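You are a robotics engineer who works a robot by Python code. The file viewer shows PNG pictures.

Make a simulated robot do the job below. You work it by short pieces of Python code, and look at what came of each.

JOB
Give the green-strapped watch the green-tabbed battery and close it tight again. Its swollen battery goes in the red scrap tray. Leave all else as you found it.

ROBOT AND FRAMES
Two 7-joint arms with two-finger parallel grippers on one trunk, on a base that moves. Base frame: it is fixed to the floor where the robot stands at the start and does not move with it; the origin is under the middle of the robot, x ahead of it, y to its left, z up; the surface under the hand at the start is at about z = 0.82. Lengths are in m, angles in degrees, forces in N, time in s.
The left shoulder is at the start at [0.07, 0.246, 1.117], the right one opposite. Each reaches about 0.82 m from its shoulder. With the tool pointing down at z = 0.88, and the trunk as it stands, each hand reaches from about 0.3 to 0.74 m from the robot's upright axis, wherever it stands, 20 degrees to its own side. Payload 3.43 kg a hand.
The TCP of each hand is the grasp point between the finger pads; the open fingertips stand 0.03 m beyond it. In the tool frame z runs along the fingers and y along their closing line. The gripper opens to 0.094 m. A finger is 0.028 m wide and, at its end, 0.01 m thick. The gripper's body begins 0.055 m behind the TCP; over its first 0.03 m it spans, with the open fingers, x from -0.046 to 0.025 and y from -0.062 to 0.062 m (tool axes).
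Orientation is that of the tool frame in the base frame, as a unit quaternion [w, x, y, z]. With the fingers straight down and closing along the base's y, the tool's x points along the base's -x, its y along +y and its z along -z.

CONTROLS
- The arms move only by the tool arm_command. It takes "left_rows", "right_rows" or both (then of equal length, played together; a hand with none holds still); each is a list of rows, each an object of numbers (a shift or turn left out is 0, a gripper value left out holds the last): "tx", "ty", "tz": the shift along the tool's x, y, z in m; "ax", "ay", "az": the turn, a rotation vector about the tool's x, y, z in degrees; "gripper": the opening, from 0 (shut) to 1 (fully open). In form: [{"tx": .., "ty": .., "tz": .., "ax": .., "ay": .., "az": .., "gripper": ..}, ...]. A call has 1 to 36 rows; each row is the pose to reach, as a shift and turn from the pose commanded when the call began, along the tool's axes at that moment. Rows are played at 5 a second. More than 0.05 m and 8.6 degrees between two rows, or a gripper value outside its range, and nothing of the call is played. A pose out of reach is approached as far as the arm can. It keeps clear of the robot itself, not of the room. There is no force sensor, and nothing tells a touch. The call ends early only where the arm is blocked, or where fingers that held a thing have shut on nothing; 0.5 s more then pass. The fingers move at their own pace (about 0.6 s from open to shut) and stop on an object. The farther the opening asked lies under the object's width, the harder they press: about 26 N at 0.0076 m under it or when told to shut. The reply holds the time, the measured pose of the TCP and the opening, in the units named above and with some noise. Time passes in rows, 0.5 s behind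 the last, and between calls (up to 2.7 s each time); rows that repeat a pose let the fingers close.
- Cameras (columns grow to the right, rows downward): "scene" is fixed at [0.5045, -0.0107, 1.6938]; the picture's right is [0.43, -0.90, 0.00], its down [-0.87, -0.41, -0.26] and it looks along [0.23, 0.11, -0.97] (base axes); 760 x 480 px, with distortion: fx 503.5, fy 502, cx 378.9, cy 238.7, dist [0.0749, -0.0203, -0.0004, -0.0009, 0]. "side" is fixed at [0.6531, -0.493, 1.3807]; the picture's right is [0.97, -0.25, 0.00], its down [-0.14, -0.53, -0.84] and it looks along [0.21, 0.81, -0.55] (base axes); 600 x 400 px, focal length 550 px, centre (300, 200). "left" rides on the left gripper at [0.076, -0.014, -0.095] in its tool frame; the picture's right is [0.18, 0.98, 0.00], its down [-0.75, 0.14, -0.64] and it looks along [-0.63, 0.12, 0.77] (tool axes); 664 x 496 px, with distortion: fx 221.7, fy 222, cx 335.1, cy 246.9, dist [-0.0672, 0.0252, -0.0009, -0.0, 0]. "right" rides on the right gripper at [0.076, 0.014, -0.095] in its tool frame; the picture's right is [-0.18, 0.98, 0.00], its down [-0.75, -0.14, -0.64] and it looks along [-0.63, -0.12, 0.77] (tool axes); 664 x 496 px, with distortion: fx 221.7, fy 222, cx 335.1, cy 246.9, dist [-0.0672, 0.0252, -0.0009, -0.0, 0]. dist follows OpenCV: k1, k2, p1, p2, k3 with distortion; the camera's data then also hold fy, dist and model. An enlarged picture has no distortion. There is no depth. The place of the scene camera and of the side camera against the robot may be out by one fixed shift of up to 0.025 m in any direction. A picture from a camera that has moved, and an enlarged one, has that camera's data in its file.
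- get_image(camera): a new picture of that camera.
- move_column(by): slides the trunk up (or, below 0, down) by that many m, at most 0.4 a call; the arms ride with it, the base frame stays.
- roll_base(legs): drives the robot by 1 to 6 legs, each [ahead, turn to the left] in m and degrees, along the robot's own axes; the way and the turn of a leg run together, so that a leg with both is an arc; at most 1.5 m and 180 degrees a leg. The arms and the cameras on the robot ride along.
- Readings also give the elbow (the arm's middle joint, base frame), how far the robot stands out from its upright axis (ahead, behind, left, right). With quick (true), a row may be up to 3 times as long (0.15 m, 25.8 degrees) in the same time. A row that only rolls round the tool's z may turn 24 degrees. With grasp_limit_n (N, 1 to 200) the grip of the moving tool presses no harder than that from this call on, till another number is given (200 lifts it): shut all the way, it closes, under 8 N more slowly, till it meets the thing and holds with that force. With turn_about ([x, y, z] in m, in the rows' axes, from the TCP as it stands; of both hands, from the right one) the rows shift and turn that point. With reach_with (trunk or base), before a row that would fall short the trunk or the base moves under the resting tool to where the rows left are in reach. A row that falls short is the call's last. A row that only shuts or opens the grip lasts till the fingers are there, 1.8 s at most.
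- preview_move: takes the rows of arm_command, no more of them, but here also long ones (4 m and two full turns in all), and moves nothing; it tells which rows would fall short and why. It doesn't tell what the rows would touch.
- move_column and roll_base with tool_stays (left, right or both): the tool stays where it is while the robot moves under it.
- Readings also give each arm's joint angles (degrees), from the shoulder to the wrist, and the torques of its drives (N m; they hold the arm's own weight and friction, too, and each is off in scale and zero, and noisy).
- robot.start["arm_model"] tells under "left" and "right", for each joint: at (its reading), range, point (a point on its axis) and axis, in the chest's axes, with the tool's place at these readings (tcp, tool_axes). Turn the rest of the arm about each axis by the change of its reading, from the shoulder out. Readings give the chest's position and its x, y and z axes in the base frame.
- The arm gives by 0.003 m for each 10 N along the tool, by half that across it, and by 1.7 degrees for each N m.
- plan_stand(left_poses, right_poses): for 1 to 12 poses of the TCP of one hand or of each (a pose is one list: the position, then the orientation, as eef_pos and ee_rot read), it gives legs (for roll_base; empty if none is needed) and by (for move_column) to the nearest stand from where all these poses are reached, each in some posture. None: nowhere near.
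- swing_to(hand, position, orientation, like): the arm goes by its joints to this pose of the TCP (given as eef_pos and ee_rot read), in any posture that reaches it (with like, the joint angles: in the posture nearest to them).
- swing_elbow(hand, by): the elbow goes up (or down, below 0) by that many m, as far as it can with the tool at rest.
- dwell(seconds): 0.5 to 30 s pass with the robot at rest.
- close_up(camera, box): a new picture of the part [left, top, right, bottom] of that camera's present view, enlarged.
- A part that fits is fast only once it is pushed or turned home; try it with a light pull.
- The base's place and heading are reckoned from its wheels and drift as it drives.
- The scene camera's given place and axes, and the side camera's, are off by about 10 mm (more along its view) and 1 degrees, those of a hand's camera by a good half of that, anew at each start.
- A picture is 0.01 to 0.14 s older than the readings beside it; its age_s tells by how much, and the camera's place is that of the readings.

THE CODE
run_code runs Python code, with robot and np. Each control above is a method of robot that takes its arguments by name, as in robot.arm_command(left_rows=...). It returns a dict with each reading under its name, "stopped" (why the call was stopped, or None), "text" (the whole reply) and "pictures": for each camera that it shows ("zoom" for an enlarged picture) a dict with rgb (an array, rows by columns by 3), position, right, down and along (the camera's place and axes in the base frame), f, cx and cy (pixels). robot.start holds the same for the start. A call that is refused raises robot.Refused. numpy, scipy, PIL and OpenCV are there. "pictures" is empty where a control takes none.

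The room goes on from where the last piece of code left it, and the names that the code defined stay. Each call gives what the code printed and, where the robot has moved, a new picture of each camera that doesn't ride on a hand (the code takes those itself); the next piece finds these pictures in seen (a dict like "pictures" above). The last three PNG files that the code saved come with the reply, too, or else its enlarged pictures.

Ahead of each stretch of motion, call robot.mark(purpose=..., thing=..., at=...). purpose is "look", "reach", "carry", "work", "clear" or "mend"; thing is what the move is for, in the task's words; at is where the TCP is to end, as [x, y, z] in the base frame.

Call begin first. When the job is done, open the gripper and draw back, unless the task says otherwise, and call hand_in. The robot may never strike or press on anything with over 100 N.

Request:
begin()

```text
The code runs in /workdir/runs/start0.
clock: 0.0
left_eef_pos: [0.4641, 0.3767, 0.9906]
left_ee_rot: [-0.001, 0.0, 1.0, 0.0]
left_finger_gap: 0.0939
left_joint angles: [154.5, -3.2, -23.5, 107.0, 32.3, -60.2, -14.3]
left_joint torques: [14.27, -2.18, -1.31, -5.62, 0.08, 0.02, -0.02]
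left_elbow: [0.2161, 0.2406, 1.3661]
right_eef_pos: [0.5552, -0.1478, 1.0257]
right_ee_rot: [0.0, 0.001, 1.0, 0.001]
right_finger_gap: 0.0939
right_joint angles: [133.4, 21.7, 43.5, 84.0, 108.9, 87.4, -167.0]
right_joint torques: [15.4, 0.54, 4.96, -6.35, -0.02, 0.37, 0.13]
right_elbow: [0.2861, -0.3326, 1.2924]
trunk travel left (down, up): [-0.697, 0.143]
robot x, y, heading: [-0.003, 0.0021, 0.1]
stands out: [0.603, 0.272, 0.439, 0.413]
chest position: [0.0009, 0.0003, 1.1181]
chest axes: [[1.0, 0.0, -0.0002], [0.0, 1.0, 0.0], [0.0002, 0.0, 1.0]]
at 0 s; pictures: scene, side
```

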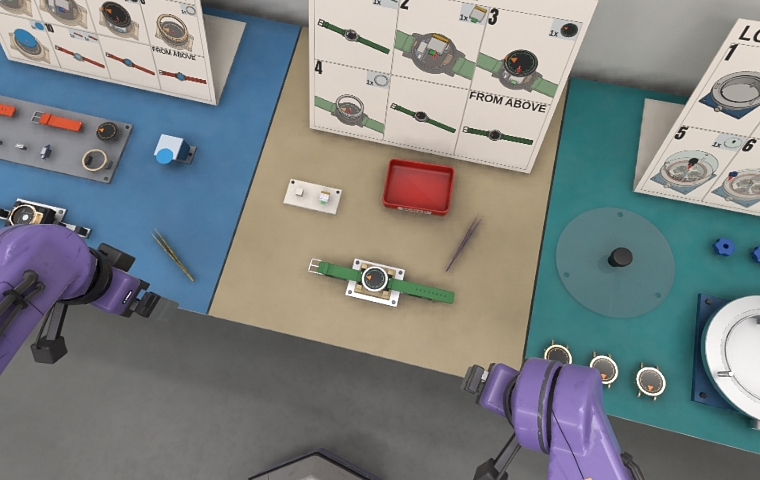

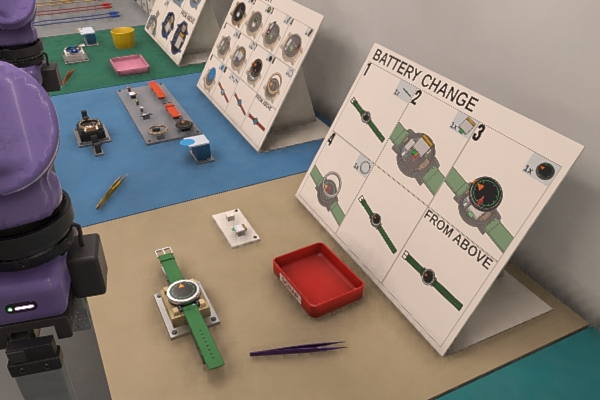

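```python
from PIL import Image
import cv2
def save(p,name):
    Image.fromarray(p['rgb']).save(name)
def zoom(cam,box,name):
    r=robot.close_up(camera=cam,box=box)
    p=r['pictures']['zoom']; save(p,name); return p
z1=zoom('scene',[300,0,600,190],'a.png')
z2=zoom('side',[290,30,600,360],'b.png')
z3=zoom('scene',[330,245,420,315],'c.png')
print({k:v for k,v in z3.items() if k!='rgb'}, z3['rgb'].shape)
print(robot.start.keys())
print(robot.start['arm_model'])
```

```text
{'position': array([ 0.5045, -0.0107,  1.6938]), 'right': array([ 0.4267, -0.9044,  0.    ]), 'down': array([-0.8738, -0.4122, -0.2581]), 'along': array([ 0.2334,  0.1101, -0.9661]), 'f': 3439.4, 'cx': 406.4, 'cy': -43.2, 'age_s': 0.083} (479, 760, 3)
dict_keys(['stopped', 'text', 'clock', 'left_eef_pos', 'left_ee_rot', 'left_finger_gap', 'left_joint angles', 'left_joint torques', 'left_elbow', 'right_eef_pos', 'right_ee_rot', 'right_finger_gap', 'right_joint angles', 'right_joint torques', 'right_elbow', 'trunk travel left (down, up)', 'robot x, y, heading', 'stands out', 'chest position', 'chest axes', 'pictures', 'arm_model'])
{'left': {'at': [154.52, -3.21, -23.48, 107.05, 32.3, -60.19, -14.25], 'range': [[-66.0, 170.0], [-23.0, 147.0], [-147.0, 147.0], [2.0, 144.0], [-164.0, 164.0], [-164.0, 164.0], [-172.0, 172.0]], 'point': [[0.0698, 0.177, 0.0001], [0.0698, 0.2462, 0.0001], [0.1071, 0.2414, 0.0784], [0.219, 0.2418, 0.25], [0.3107, 0.2862, 0.2057], [0.4642, 0.3764, 0.0642], [0.4643, 0.3764, 0.0092]], 'axis': [[0.0, -1.0, 0.0], [-0.9028, 0.0, 0.4301], [-0.4294, 0.0559, -0.9014], [-0.3376, 0.9158, 0.2177], [-0.6749, -0.3967, 0.6222], [0.2131, -0.8395, 0.4998], [-0.0008, -0.0006, 1.0]], 'slides': [False, False, False, False, False, False, False], 'tcp': [0.4644, 0.3765, -0.1258], 'tool_axes': [[-1.0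, -0.0004, -0.0008], [-0.0004, 1.0, 0.0006], [0.0008, 0.0006, -1.0]]}, 'right': {'at': [133.38, 21.74, 43.47, 84.0, 108.88, 87.38, -166.95], 'range': [[-66.0, 170.0], [-23.0, 147.0], [-147.0, 147.0], [2.0, 144.0], [-164.0, 164.0], [-164.0, 164.0], [-172.0, 172.0]], 'point': [[0.0698, -0.1771, 0.0001], [0.0698, -0.2463, 0.0001], [0.1285, -0.2785, 0.0555], [0.2856, -0.3346, 0.1744], [0.3837, -0.2836, 0.1639], [0.5544, -0.1479, 0.0994], [0.5544, -0.1479, 0.0444]], 'axis': [[0.0, -1.0, 0.0], [0.6869, 0.0, -0.7267], [0.675, -0.3704, 0.638], [-0.2773, 0.6741, 0.6847], [0.7505, 0.5969, -0.2837], [-0.1939, 0.844, -0.5001], [0.0008, 0.0003, -1.0]], 'slides': [False, False, False, False, False, False, False], 'tcp': [0.5545, -0.1478, -0.0906], 'tool_axes': [[-1.0, 0.0015, -0.0008], [0.0015, 1.0, 0.0003], [0.0008, 0.0003, -1.0]]}}
at 0 s; pictures: a.png, b.png, c.png
```

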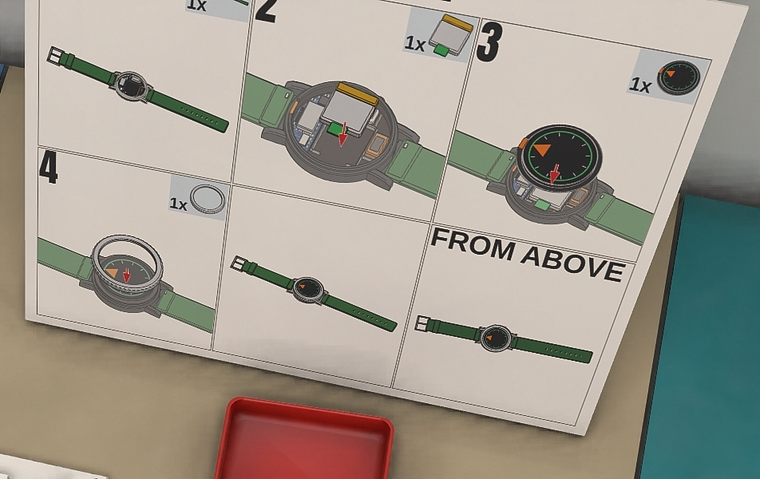

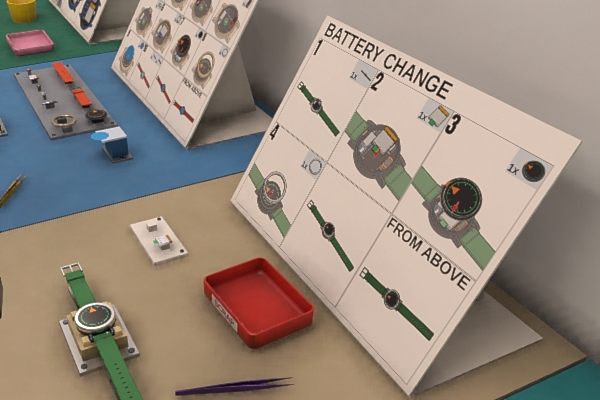

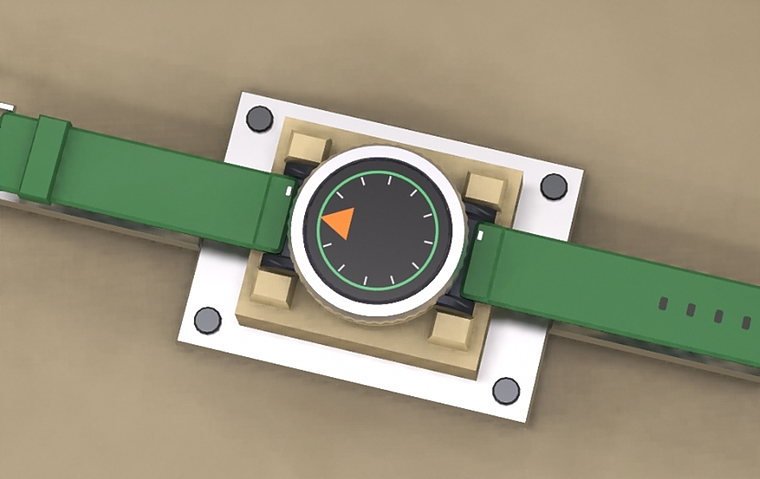

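```python
z1=zoom('scene',[385,0,490,90],'a.png')
z2=zoom('scene',[470,0,590,110],'b.png')
z3=zoom('scene',[305,55,400,140],'c.png')
```

```text
at 0 s; pictures: a.png, b.png, c.png
```

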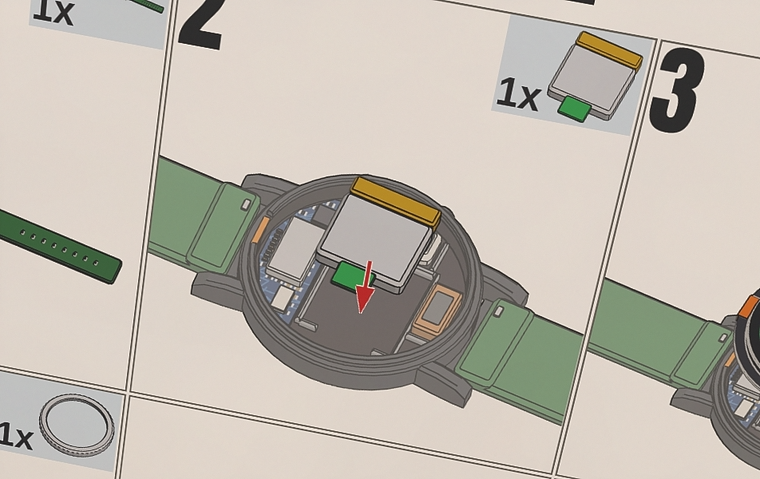

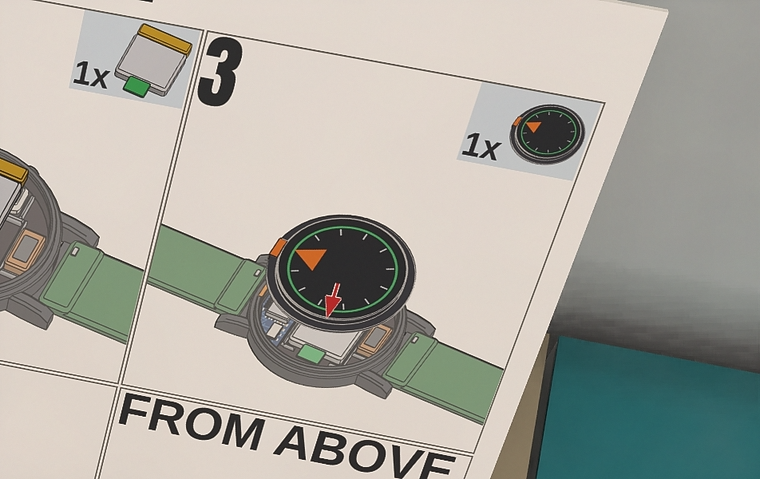

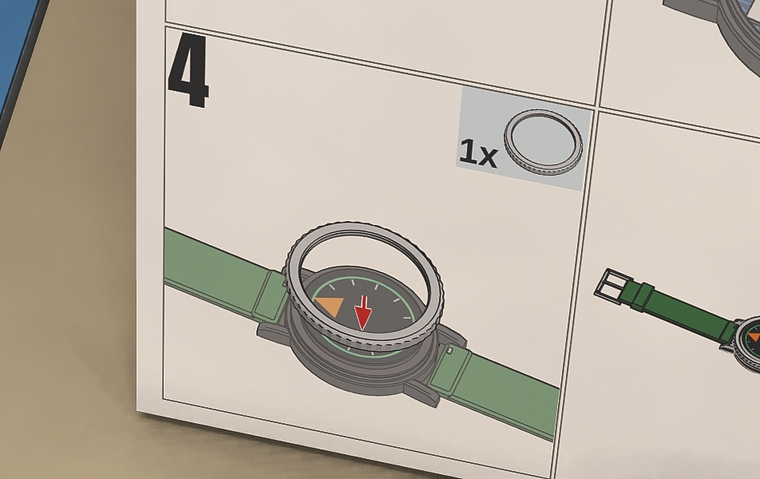

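```python
z1=zoom('side',[150,265,225,335],'a.png')
z2=zoom('side',[205,200,270,252],'b.png')
z3=zoom('scene',[278,172,348,220],'c.png')
```

```text
at 0 s; pictures: a.png, b.png, c.png
```

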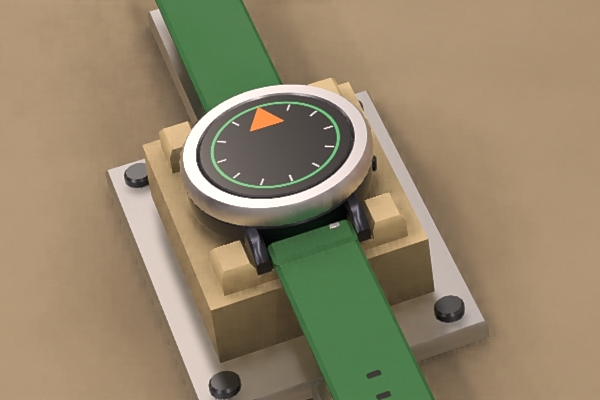

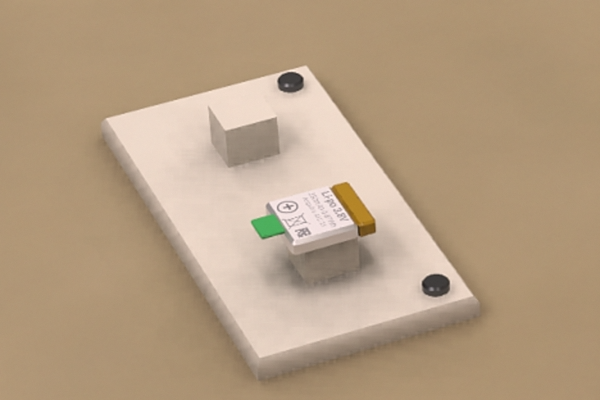

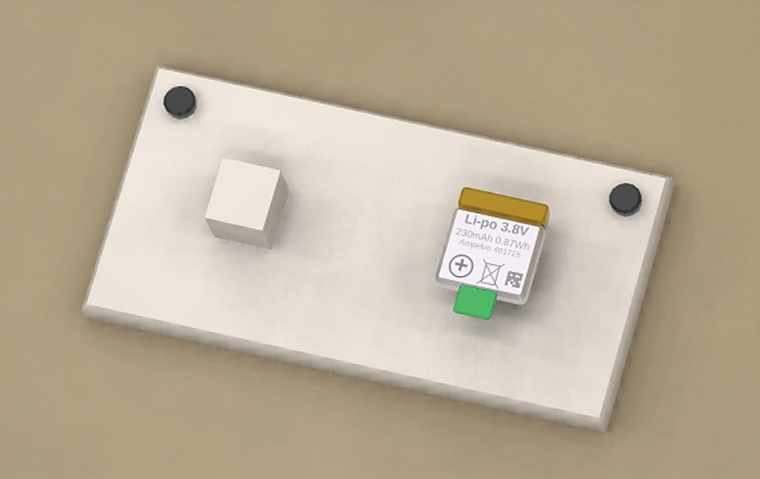

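```python
z1=zoom('scene',[370,150,500,280],'a.png')
z2=zoom('side',[340,40,500,200],'b.png')
z3=zoom('scene',[310,0,400,60],'c.png')
```

```text
at 0 s; pictures: a.png, b.png, c.png
```

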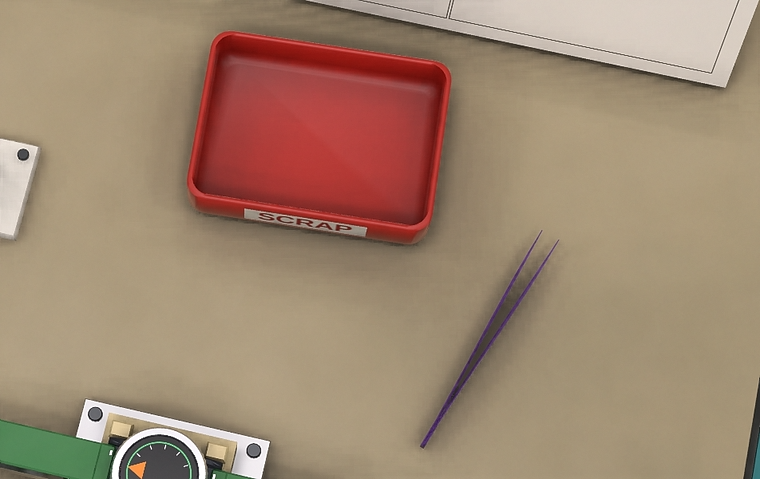

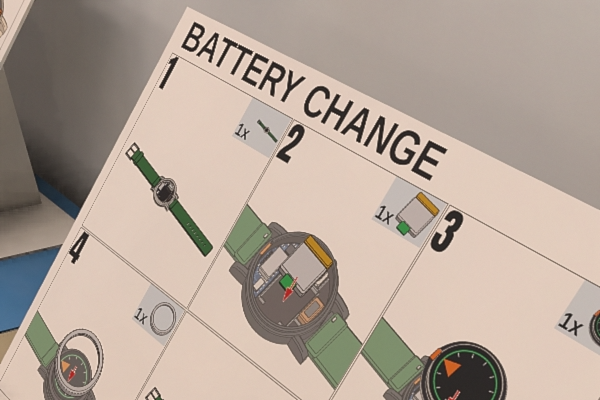

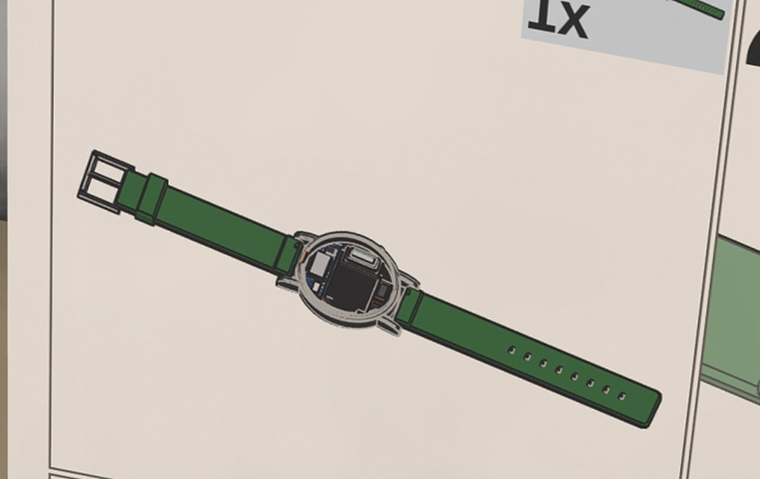

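```python
pl=robot.get_image(camera='left')['pictures']['left']; save(pl,'a.png')
pr=robot.get_image(camera='right')['pictures']['right']; save(pr,'b.png')
print({k:v for k,v in pr.items() if k!='rgb'})
print({k:v for k,v in robot.start['pictures']['scene'].items() if k!='rgb'})
print({k:v for k,v in robot.start['pictures']['side'].items() if k!='rgb'})
z3=zoom('scene',[385,85,545,170],'c.png')
```

```text
{'position': array([ 0.4791, -0.1326,  1.1221]), 'right': array([1.864e-01, 9.825e-01, 3.000e-04]), 'down': array([ 0.7524, -0.1429,  0.643 ]), 'along': array([ 0.6318, -0.1196, -0.7658]), 'f': 221.7, 'cx': 335.1, 'cy': 246.9, 'fy': 222.0, 'dist': array([-0.0672,  0.0252, -0.0009, -0.    ,  0.    ]), 'model': 'radial', 'age_s': 0.023}
{'position': array([ 0.5045, -0.0107,  1.6938]), 'right': array([ 0.4267, -0.9044,  0.    ]), 'down': array([-0.8738, -0.4122, -0.2581]), 'along': array([ 0.2334,  0.1101, -0.9661]), 'f': 503.5, 'cx': 378.9, 'cy': 238.7, 'fy': 502.0, 'dist': array([ 0.0749, -0.0203, -0.0004, -0.0009,  0.    ]), 'model': 'radial', 'age_s': 0.083}
{'position': array([ 0.6531, -0.493 ,  1.3807]), 'right': array([ 0.9677, -0.2523,  0.    ]), 'down': array([-0.1377, -0.5282, -0.8379]), 'along': array([ 0.2114,  0.8108, -0.5459]), 'f': 549.5, 'cx': 300.0, 'cy': 200.0, 'age_s': 0.071}
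at 0 s; pictures: a.png, b.png, c.png
```

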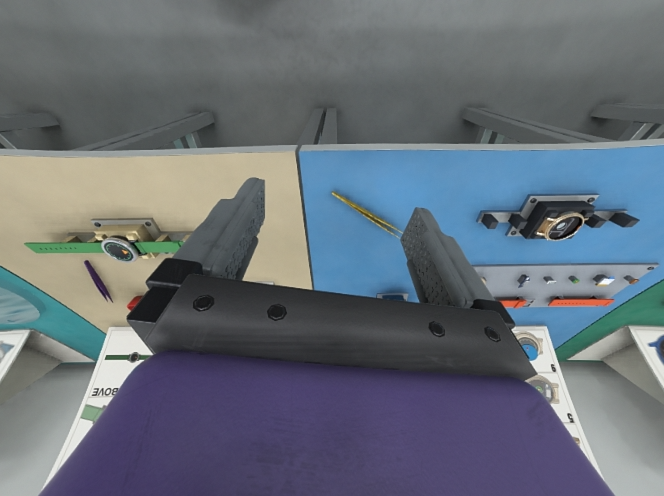

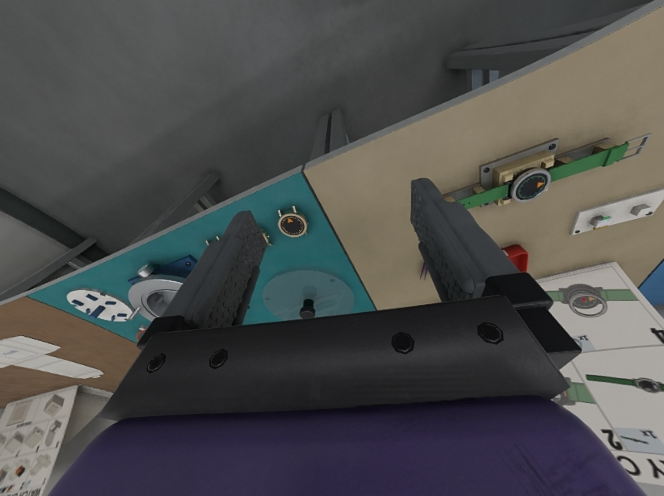

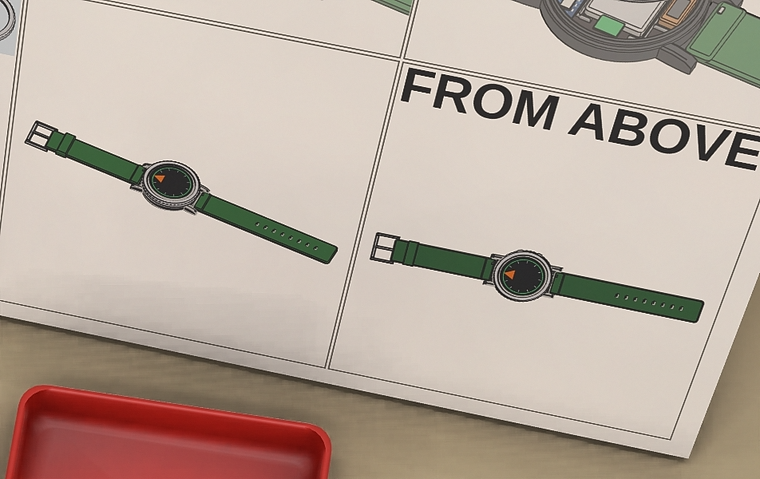

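```python
z1=zoom('scene',[325,88,375,128],'a.png')
z2=zoom('side',[162,275,206,315],'b.png')
z3=zoom('scene',[0,0,230,110],'c.png')
```

```text
at 0 s; pictures: a.png, b.png, c.png
```

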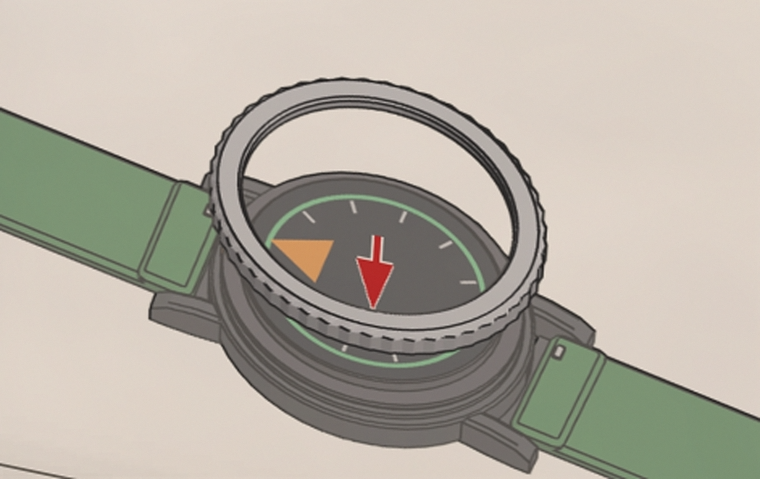

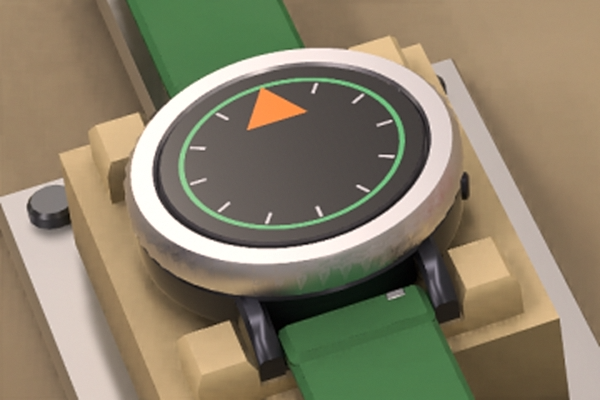

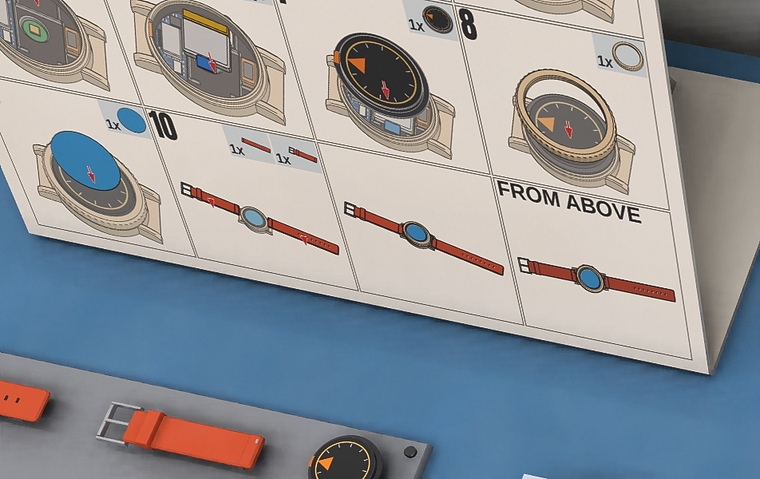

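```python
z1=zoom('right',[490,150,570,215],'a.png')
z2=zoom('left',[80,210,170,275],'b.png')
z3=zoom('scene',[352,258,400,300],'c.png')
for z in (z1,z2,z3): print({k:v for k,v in z.items() if k!='rgb'})
```

```text
{'position': array([ 0.4791, -0.1326,  1.1221]), 'right': array([1.864e-01, 9.825e-01, 3.000e-04]), 'down': array([ 0.7524, -0.1429,  0.643 ]), 'along': array([ 0.6318, -0.1196, -0.7658]), 'f': 1618.6, 'cx': -1147.4, 'cy': 736.4, 'age_s': 0.023}
{'position': array([0.3887, 0.3617, 1.0853]), 'right': array([-0.1837,  0.9829,  0.0013]), 'down': array([0.7533, 0.1399, 0.6426]), 'along': array([ 0.6315,  0.119 , -0.7662]), 'f': 1523.8, 'cx': 1834.8, 'cy': 278.3, 'age_s': 0.024}
{'position': array([ 0.5045, -0.0107,  1.6938]), 'right': array([ 0.4267, -0.9044,  0.    ]), 'down': array([-0.8738, -0.4122, -0.2581]), 'along': array([ 0.2334,  0.1101, -0.9661]), 'f': 5734.5, 'cx': 412.7, 'cy': -220.4, 'age_s': 0.083}
at 0 s; pictures: a.png, b.png, c.png
```

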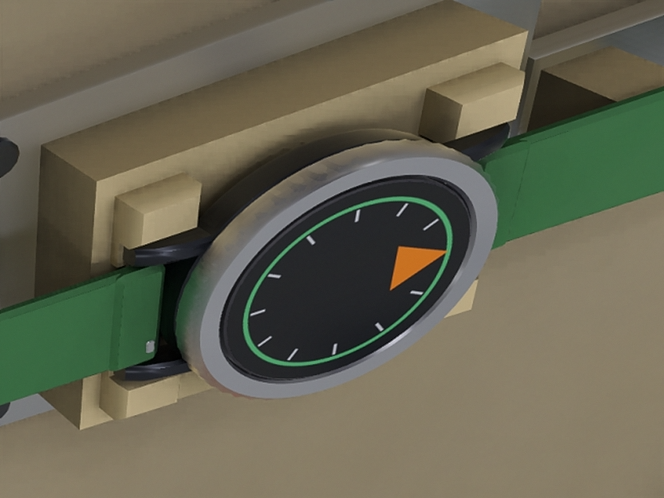

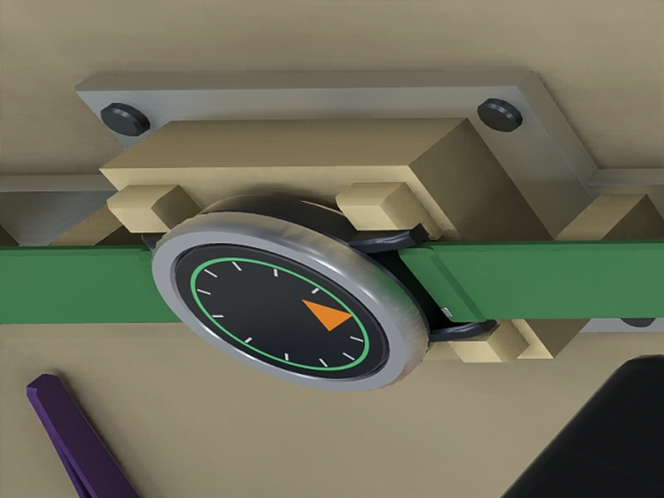

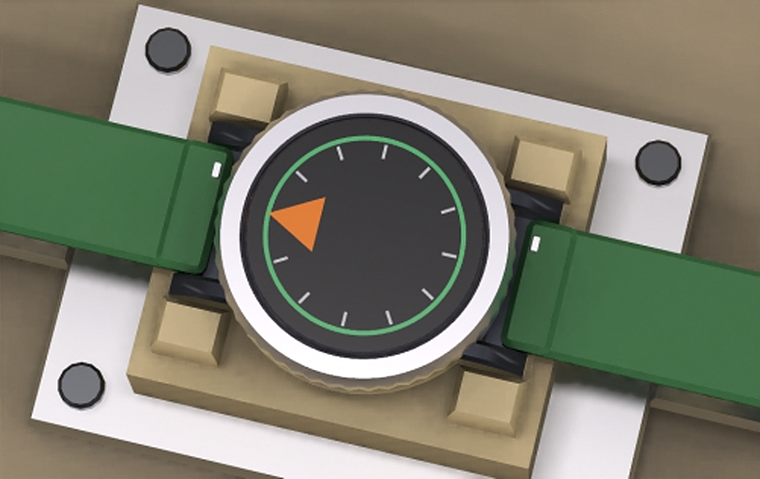

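```python
z1=zoom('left',[530,200,600,252],'a.png')
z2=zoom('side',[140,110,200,150],'b.png')
z3=zoom('scene',[72,112,132,178],'c.png')
```

```text
at 0 s; pictures: a.png, b.png, c.png
```

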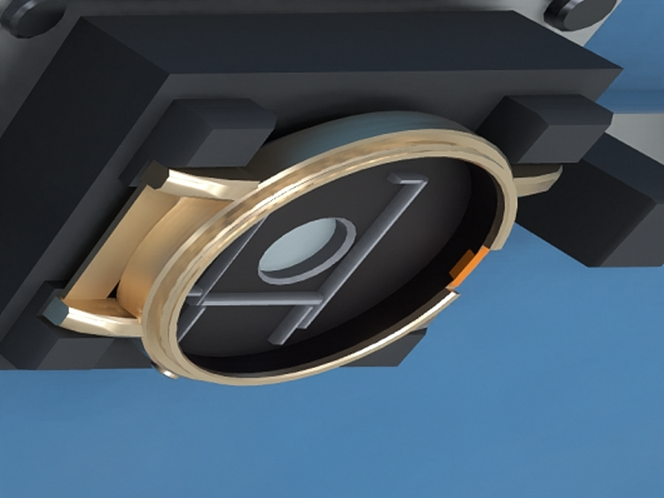

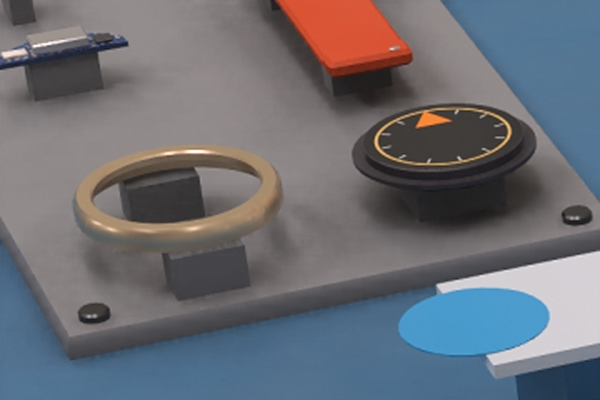

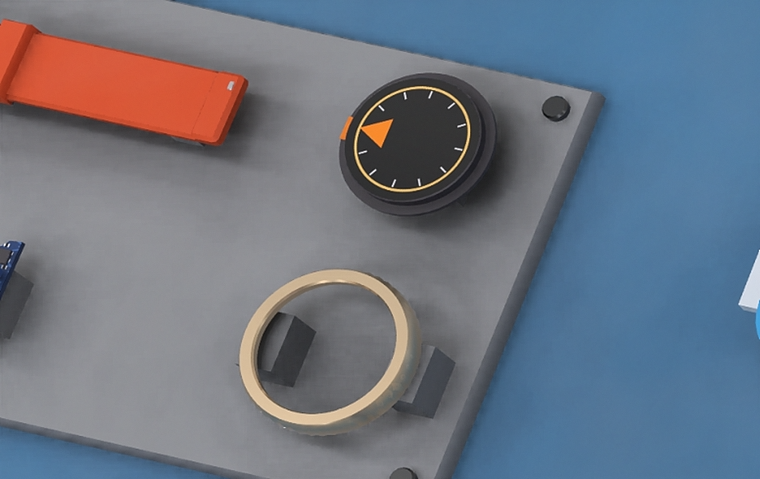

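```python
z1=zoom('side',[68,112,114,150],'a.png')
z2=zoom('scene',[408,25,466,80],'b.png')
z3=zoom('scene',[492,42,550,96],'c.png')
```

```text
at 0 s; pictures: a.png, b.png, c.png
```

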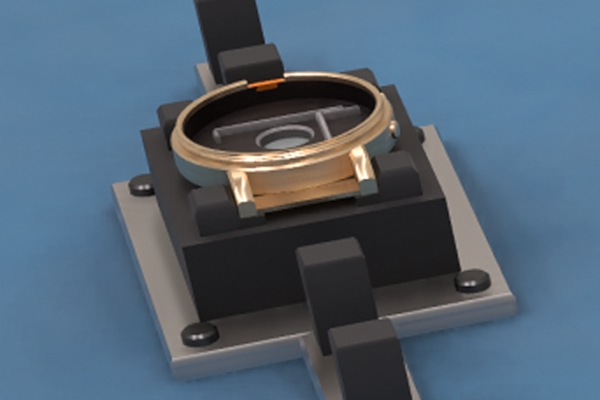

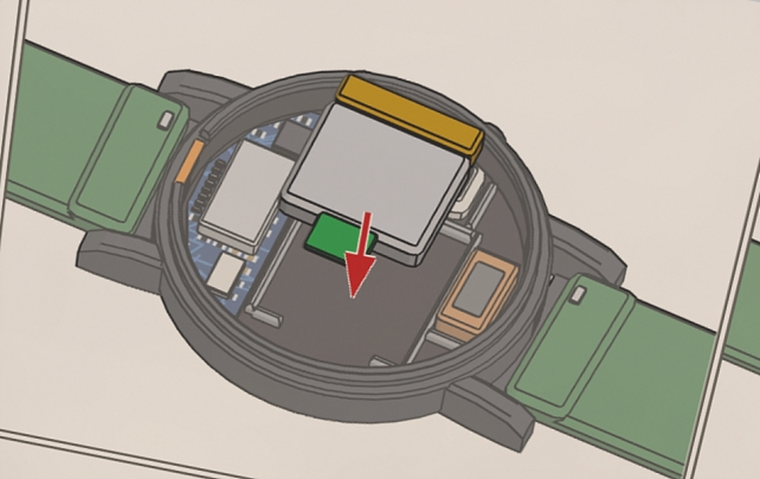

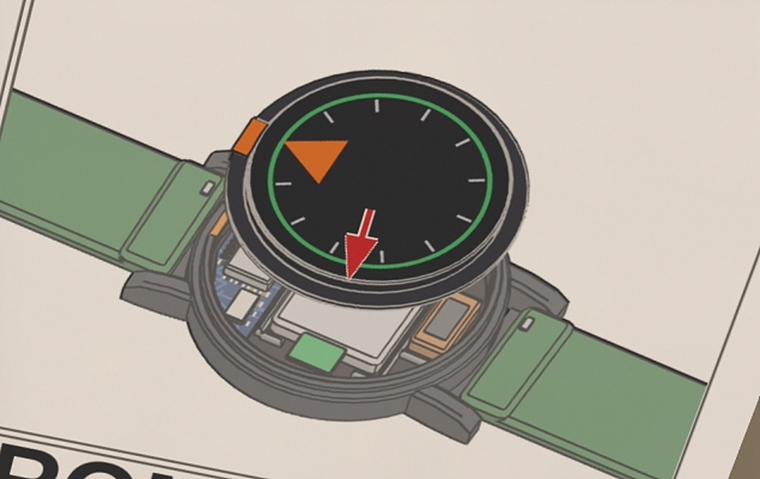

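```python
z1=zoom('right',[130,160,560,360],'a.png')
z2=zoom('side',[0,300,130,400],'b.png')
z3=zoom('scene',[100,260,200,340],'c.png')
```

```text
at 0 s; pictures: a.png, b.png, c.png
```

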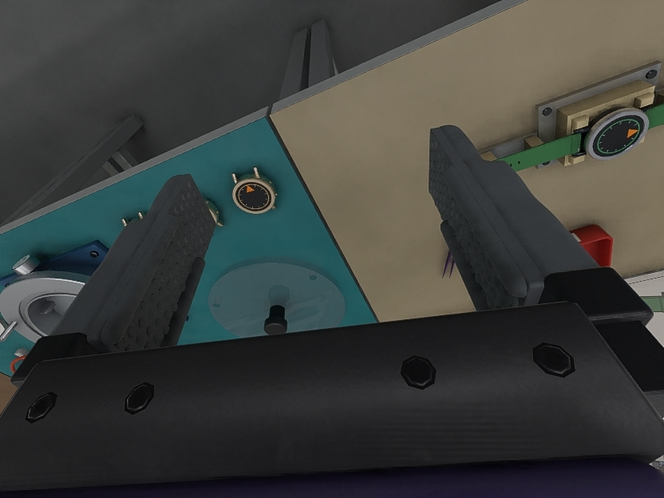

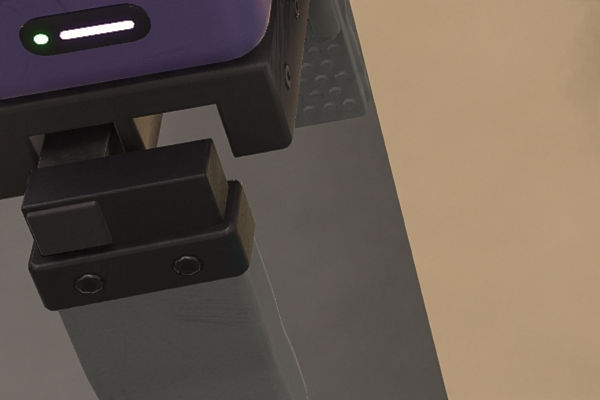

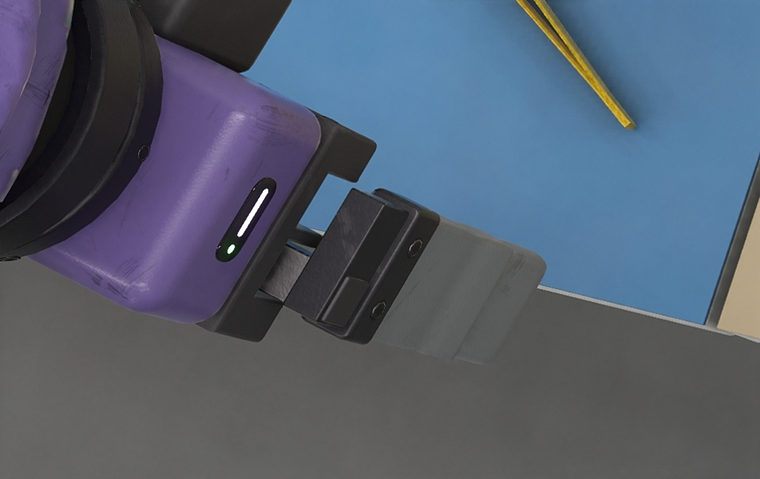

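```python
from scipy.spatial.transform import Rotation as Rot
from scipy.optimize import least_squares
from scipy import ndimage as ndi
def camR(p):
    R=np.array([p['right'],p['down'],p['along']],float).T
    u,s,vt=np.linalg.svd(R); return u@vt
def proj(p,X,R=None,t=None):
    X=np.atleast_2d(X); R=camR(p) if R is None else R; t=p['position'] if t is None else t
    Y=(X-t)@R; x=Y[:,0]/Y[:,2]; y=Y[:,1]/Y[:,2]
    if 'dist' in p:
        k1,k2,p1,p2,k3=p['dist']; r2=x*x+y*y; d=1+k1*r2+k2*r2**2+k3*r2**3
        x,y=x*d+2*p1*x*y+p2*(r2+2*x*x), y*d+p1*(r2+2*y*y)+2*p2*x*y
    return np.c_[p['f']*x+p['cx'],p.get('fy',p['f'])*y+p['cy']]
def norm_uv(p,uv):
    uv=np.atleast_2d(np.array(uv,float))
    if 'dist' in p:
        K=np.array([[p['f'],0,p['cx']],[0,p['fy'],p['cy']],[0,0,1]])
        return cv2.undistortPoints(uv[:,None],K,np.array(p['dist']))[:,0]
    return (uv-[p['cx'],p['cy']])/p['f']
def ray(p,uv,R=None):
    n=norm_uv(p,uv); R=camR(p) if R is None else R
    d=np.c_[n,np.ones(len(n))]@R.T
    return d/np.linalg.norm(d,axis=1)[:,None]
def onz(p,uv,z,R=None,t=None):
    d=ray(p,uv,R); t=p['position'] if t is None else t
    return t+d*((z-t[2])/d[:,2])[:,None]
def green_ring(p,show=None):
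    im=p['rgb'].astype(float); g=im[...,1]-0.5*(im[...,0]+im[...,2])
    m=g>22
    lab,n=ndi.label(m); best=None
    for i in range(1,n+1):
        a=lab==i
        if a.sum()<150: continue
        f=ndi.binary_fill_holes(a)
        if f.sum()>3*a.sum() and (best is None or f.sum()>best[0]): best=(f.sum(),a)
    a=best[1]; ys,xs=np.nonzero(a)
    return cv2.fitEllipse(np.c_[xs,ys].astype(np.float32))
Z0={}
Z0['scene']=zoom('scene',[335,250,415,312],'a.png')
Z0['side']=zoom('side',[145,270,230,345],'b.png')
Z0['right']=zoom('right',[470,132,570,210],'c.png')
Z0['left']=robot.close_up(camera='left',box=[80,210,170,275])['pictures']['zoom']
for k,p in Z0.items():
    e=green_ring(p); print(k,p['f'],e,onz(p,e[0],0.855))
```

```text
scene 3887.0 ((377.0292663574219, 220.96148681640625), (132.2008819580078, 134.68414306640625), 77.93528747558594) [[0.64083694 0.06164048 0.855     ]]
side 2930.6 ((276.42108154296875, 107.98572540283203), (76.98748016357422, 119.22026824951172), 78.33037567138672) [[0.6399278  0.10519039 0.855     ]]
right 1348.0 ((409.5782775878906, 347.21820068359375), (104.67544555664062, 192.6083221435547), 56.26094055175781) [[0.64617134 0.10099931 0.855     ]]
left 1523.8 ((279.3974609375, 313.6280517578125), (85.42981719970703, 187.79629516601562), 114.50897979736328) [[0.6446537  0.09208268 0.855     ]]
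at 0 s; pictures: a.png, b.png, c.png
```

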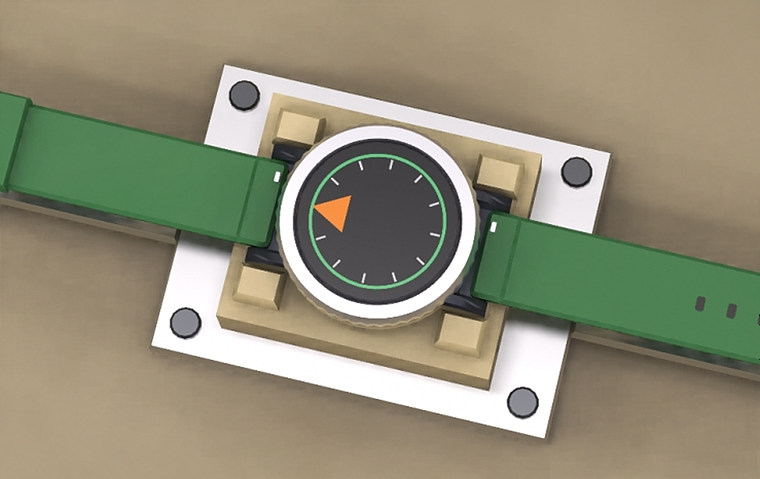

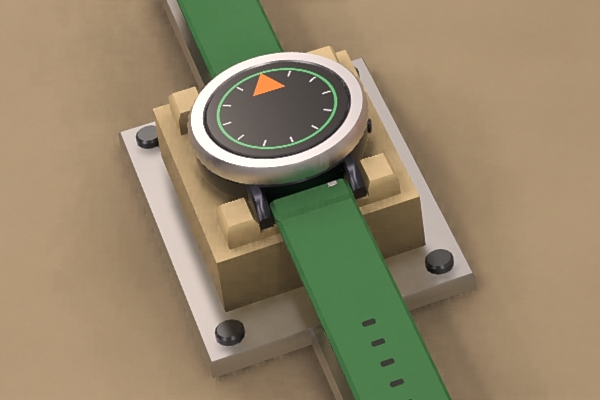

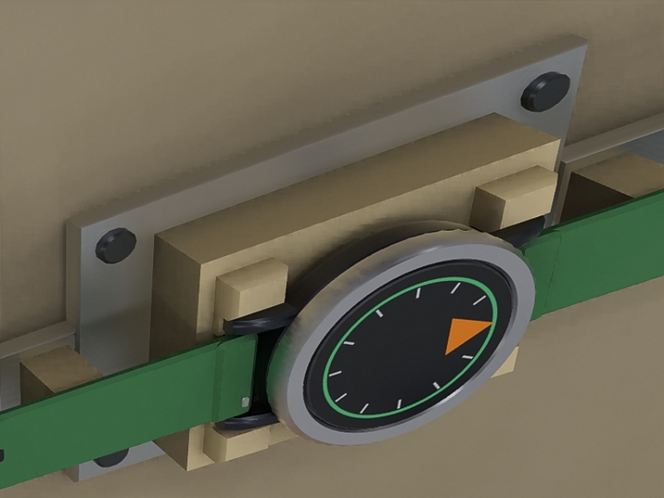

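```python
Z1={}
Z1['scene']=zoom('scene',[278,172,348,220],'a.png')
Z1['side']=zoom('side',[205,200,270,252],'b.png')
Z1['right']=zoom('right',[565,175,664,250],'c.png')
```

```text
at 0 s; pictures: a.png, b.png, c.png
```

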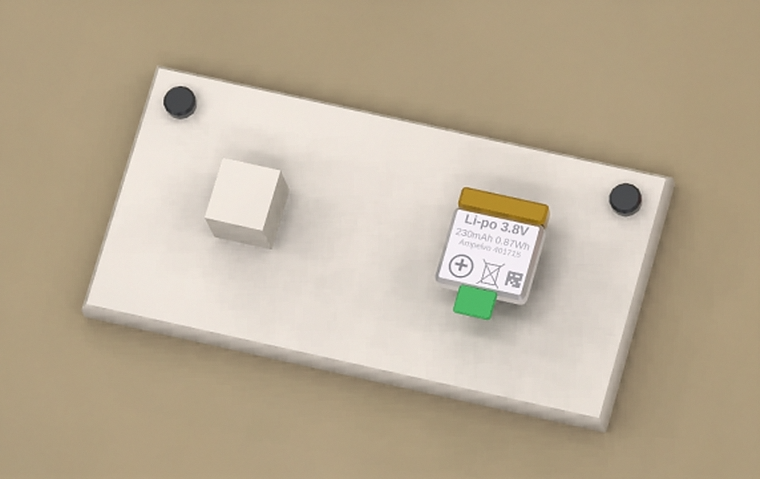

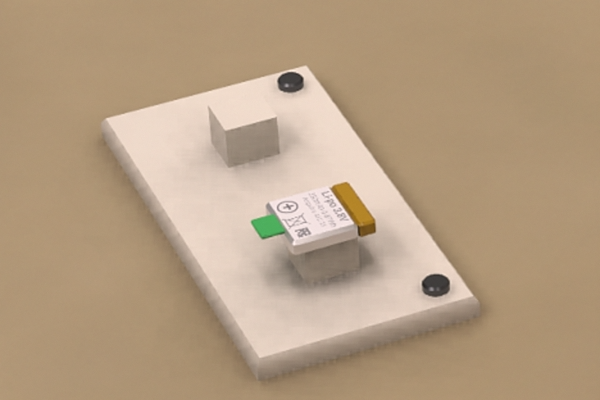

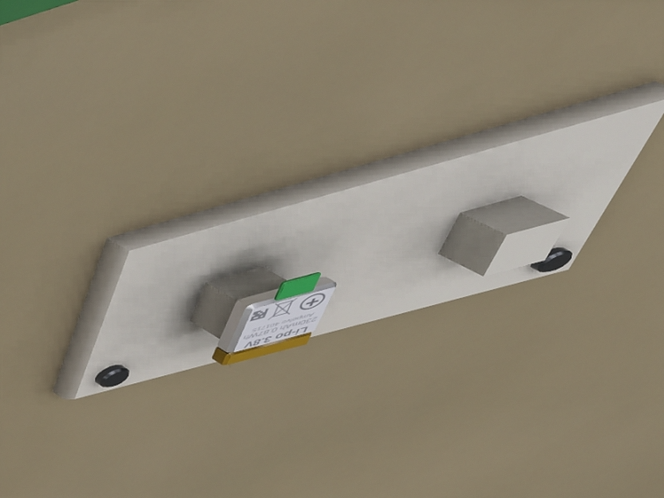

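```python
def zz(cam,box): return robot.close_up(camera=cam,box=[int(round(b)) for b in box])['pictures']['zoom']
def gam(im,g=0.6): return (255*(im/255.)**g).astype(np.uint8)
F0={}
F0['rA']=zz('right',[215,195,295,285]); F0['rB']=zz('right',[385,165,465,255])
F0['lA']=zz('left',[215,165,295,255]); F0['lB']=zz('left',[375,195,455,285])
Image.fromarray(gam(np.hstack([F0['rA']['rgb'],F0['rB']['rgb']]))).save('a.png')
Image.fromarray(gam(np.hstack([F0['lA']['rgb'],F0['lB']['rgb']]))).save('b.png')
def qR(q): return Rot.from_quat([q[1],q[2],q[3],q[0]]).as_matrix()
S=robot.start
for k,h,s in (('rA','right',-1),('rB','right',1),('lA','left',-1),('lB','left',1)):
    R=qR(S[h+'_ee_rot']); t=np.array(S[h+'_eef_pos'])
    P=np.array([[0.014,s*0.047,0.03],[-0.014,s*0.047,0.03],[0.014,s*0.057,0.03],[0.014,s*0.047,0.0]])
    print(k,proj(F0[k],P@R.T+t).round(1).tolist(), F0[k]['position'],F0[k]['along'])
r=robot.get_image(camera='right'); print(r['text']); print(r.keys())
```

```text
rA [[358.5, 70.2], [442.7, 251.3], [280.2, 83.6], [278.9, 221.7]] [ 0.4791 -0.1326  1.1221] [ 0.6318 -0.1196 -0.7658]
rB [[224.6, 100.1], [220.0, 310.0], [318.0, 84.0], [305.7, 237.3]] [ 0.4791 -0.1326  1.1221] [ 0.6318 -0.1196 -0.7658]
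lA [[379.4, 100.0], [384.9, 312.7], [284.5, 83.8], [295.5, 240.3]] [0.3887 0.3617 1.0853] [ 0.6315  0.119  -0.7662]
lB [[311.9, 72.3], [226.2, 255.2], [391.2, 85.9], [393.5, 226.8]] [0.3887 0.3617 1.0853] [ 0.6315  0.119  -0.7662]
taken
dict_keys(['stopped', 'text', 'taken', 'pictures'])
at 0 s; pictures: a.png, b.png
```

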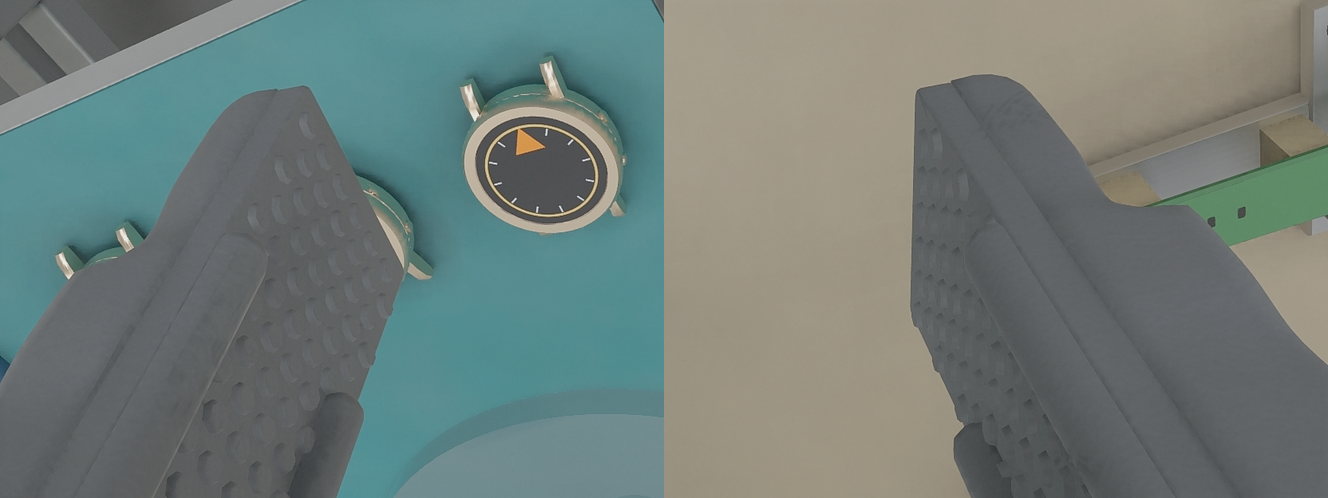

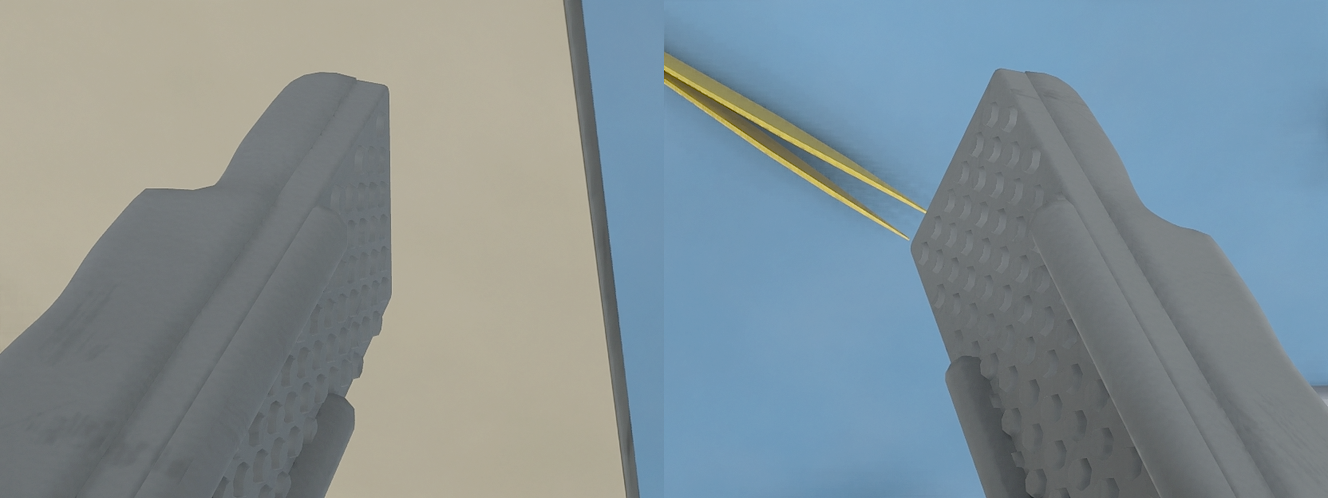

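```python
Z2={}
Z2['scene']=zz('scene',[135,222,210,290]); Z2['side']=zz('side',[85,168,140,215]); Z2['left']=zz('left',[322,178,412,246])
Z3={}
Z3['scene']=zz('scene',[525,325,590,375]); Z3['right']=F0['rA']
Z4={}
Z4['scene']=zz('scene',[72,112,142,188]); Z4['side']=zz('side',[135,105,205,152]); Z4['left']=zz('left',[465,255,560,320])
def tile(ps,name,g=1.0):
    H=max(p['rgb'].shape[0] for p in ps)
    Image.fromarray(gam(np.hstack([np.pad(p['rgb'],((0,H-p['rgb'].shape[0]),(0,0),(0,0))) for p in ps]),g)).save(name)
tile([Z2['scene'],Z2['side']],'a.png'); tile([Z2['left'],Z3['scene']],'b.png'); tile([Z4['scene'],Z4['side']],'c.png')
```

```text
at 0 s; pictures: a.png, b.png, c.png
```

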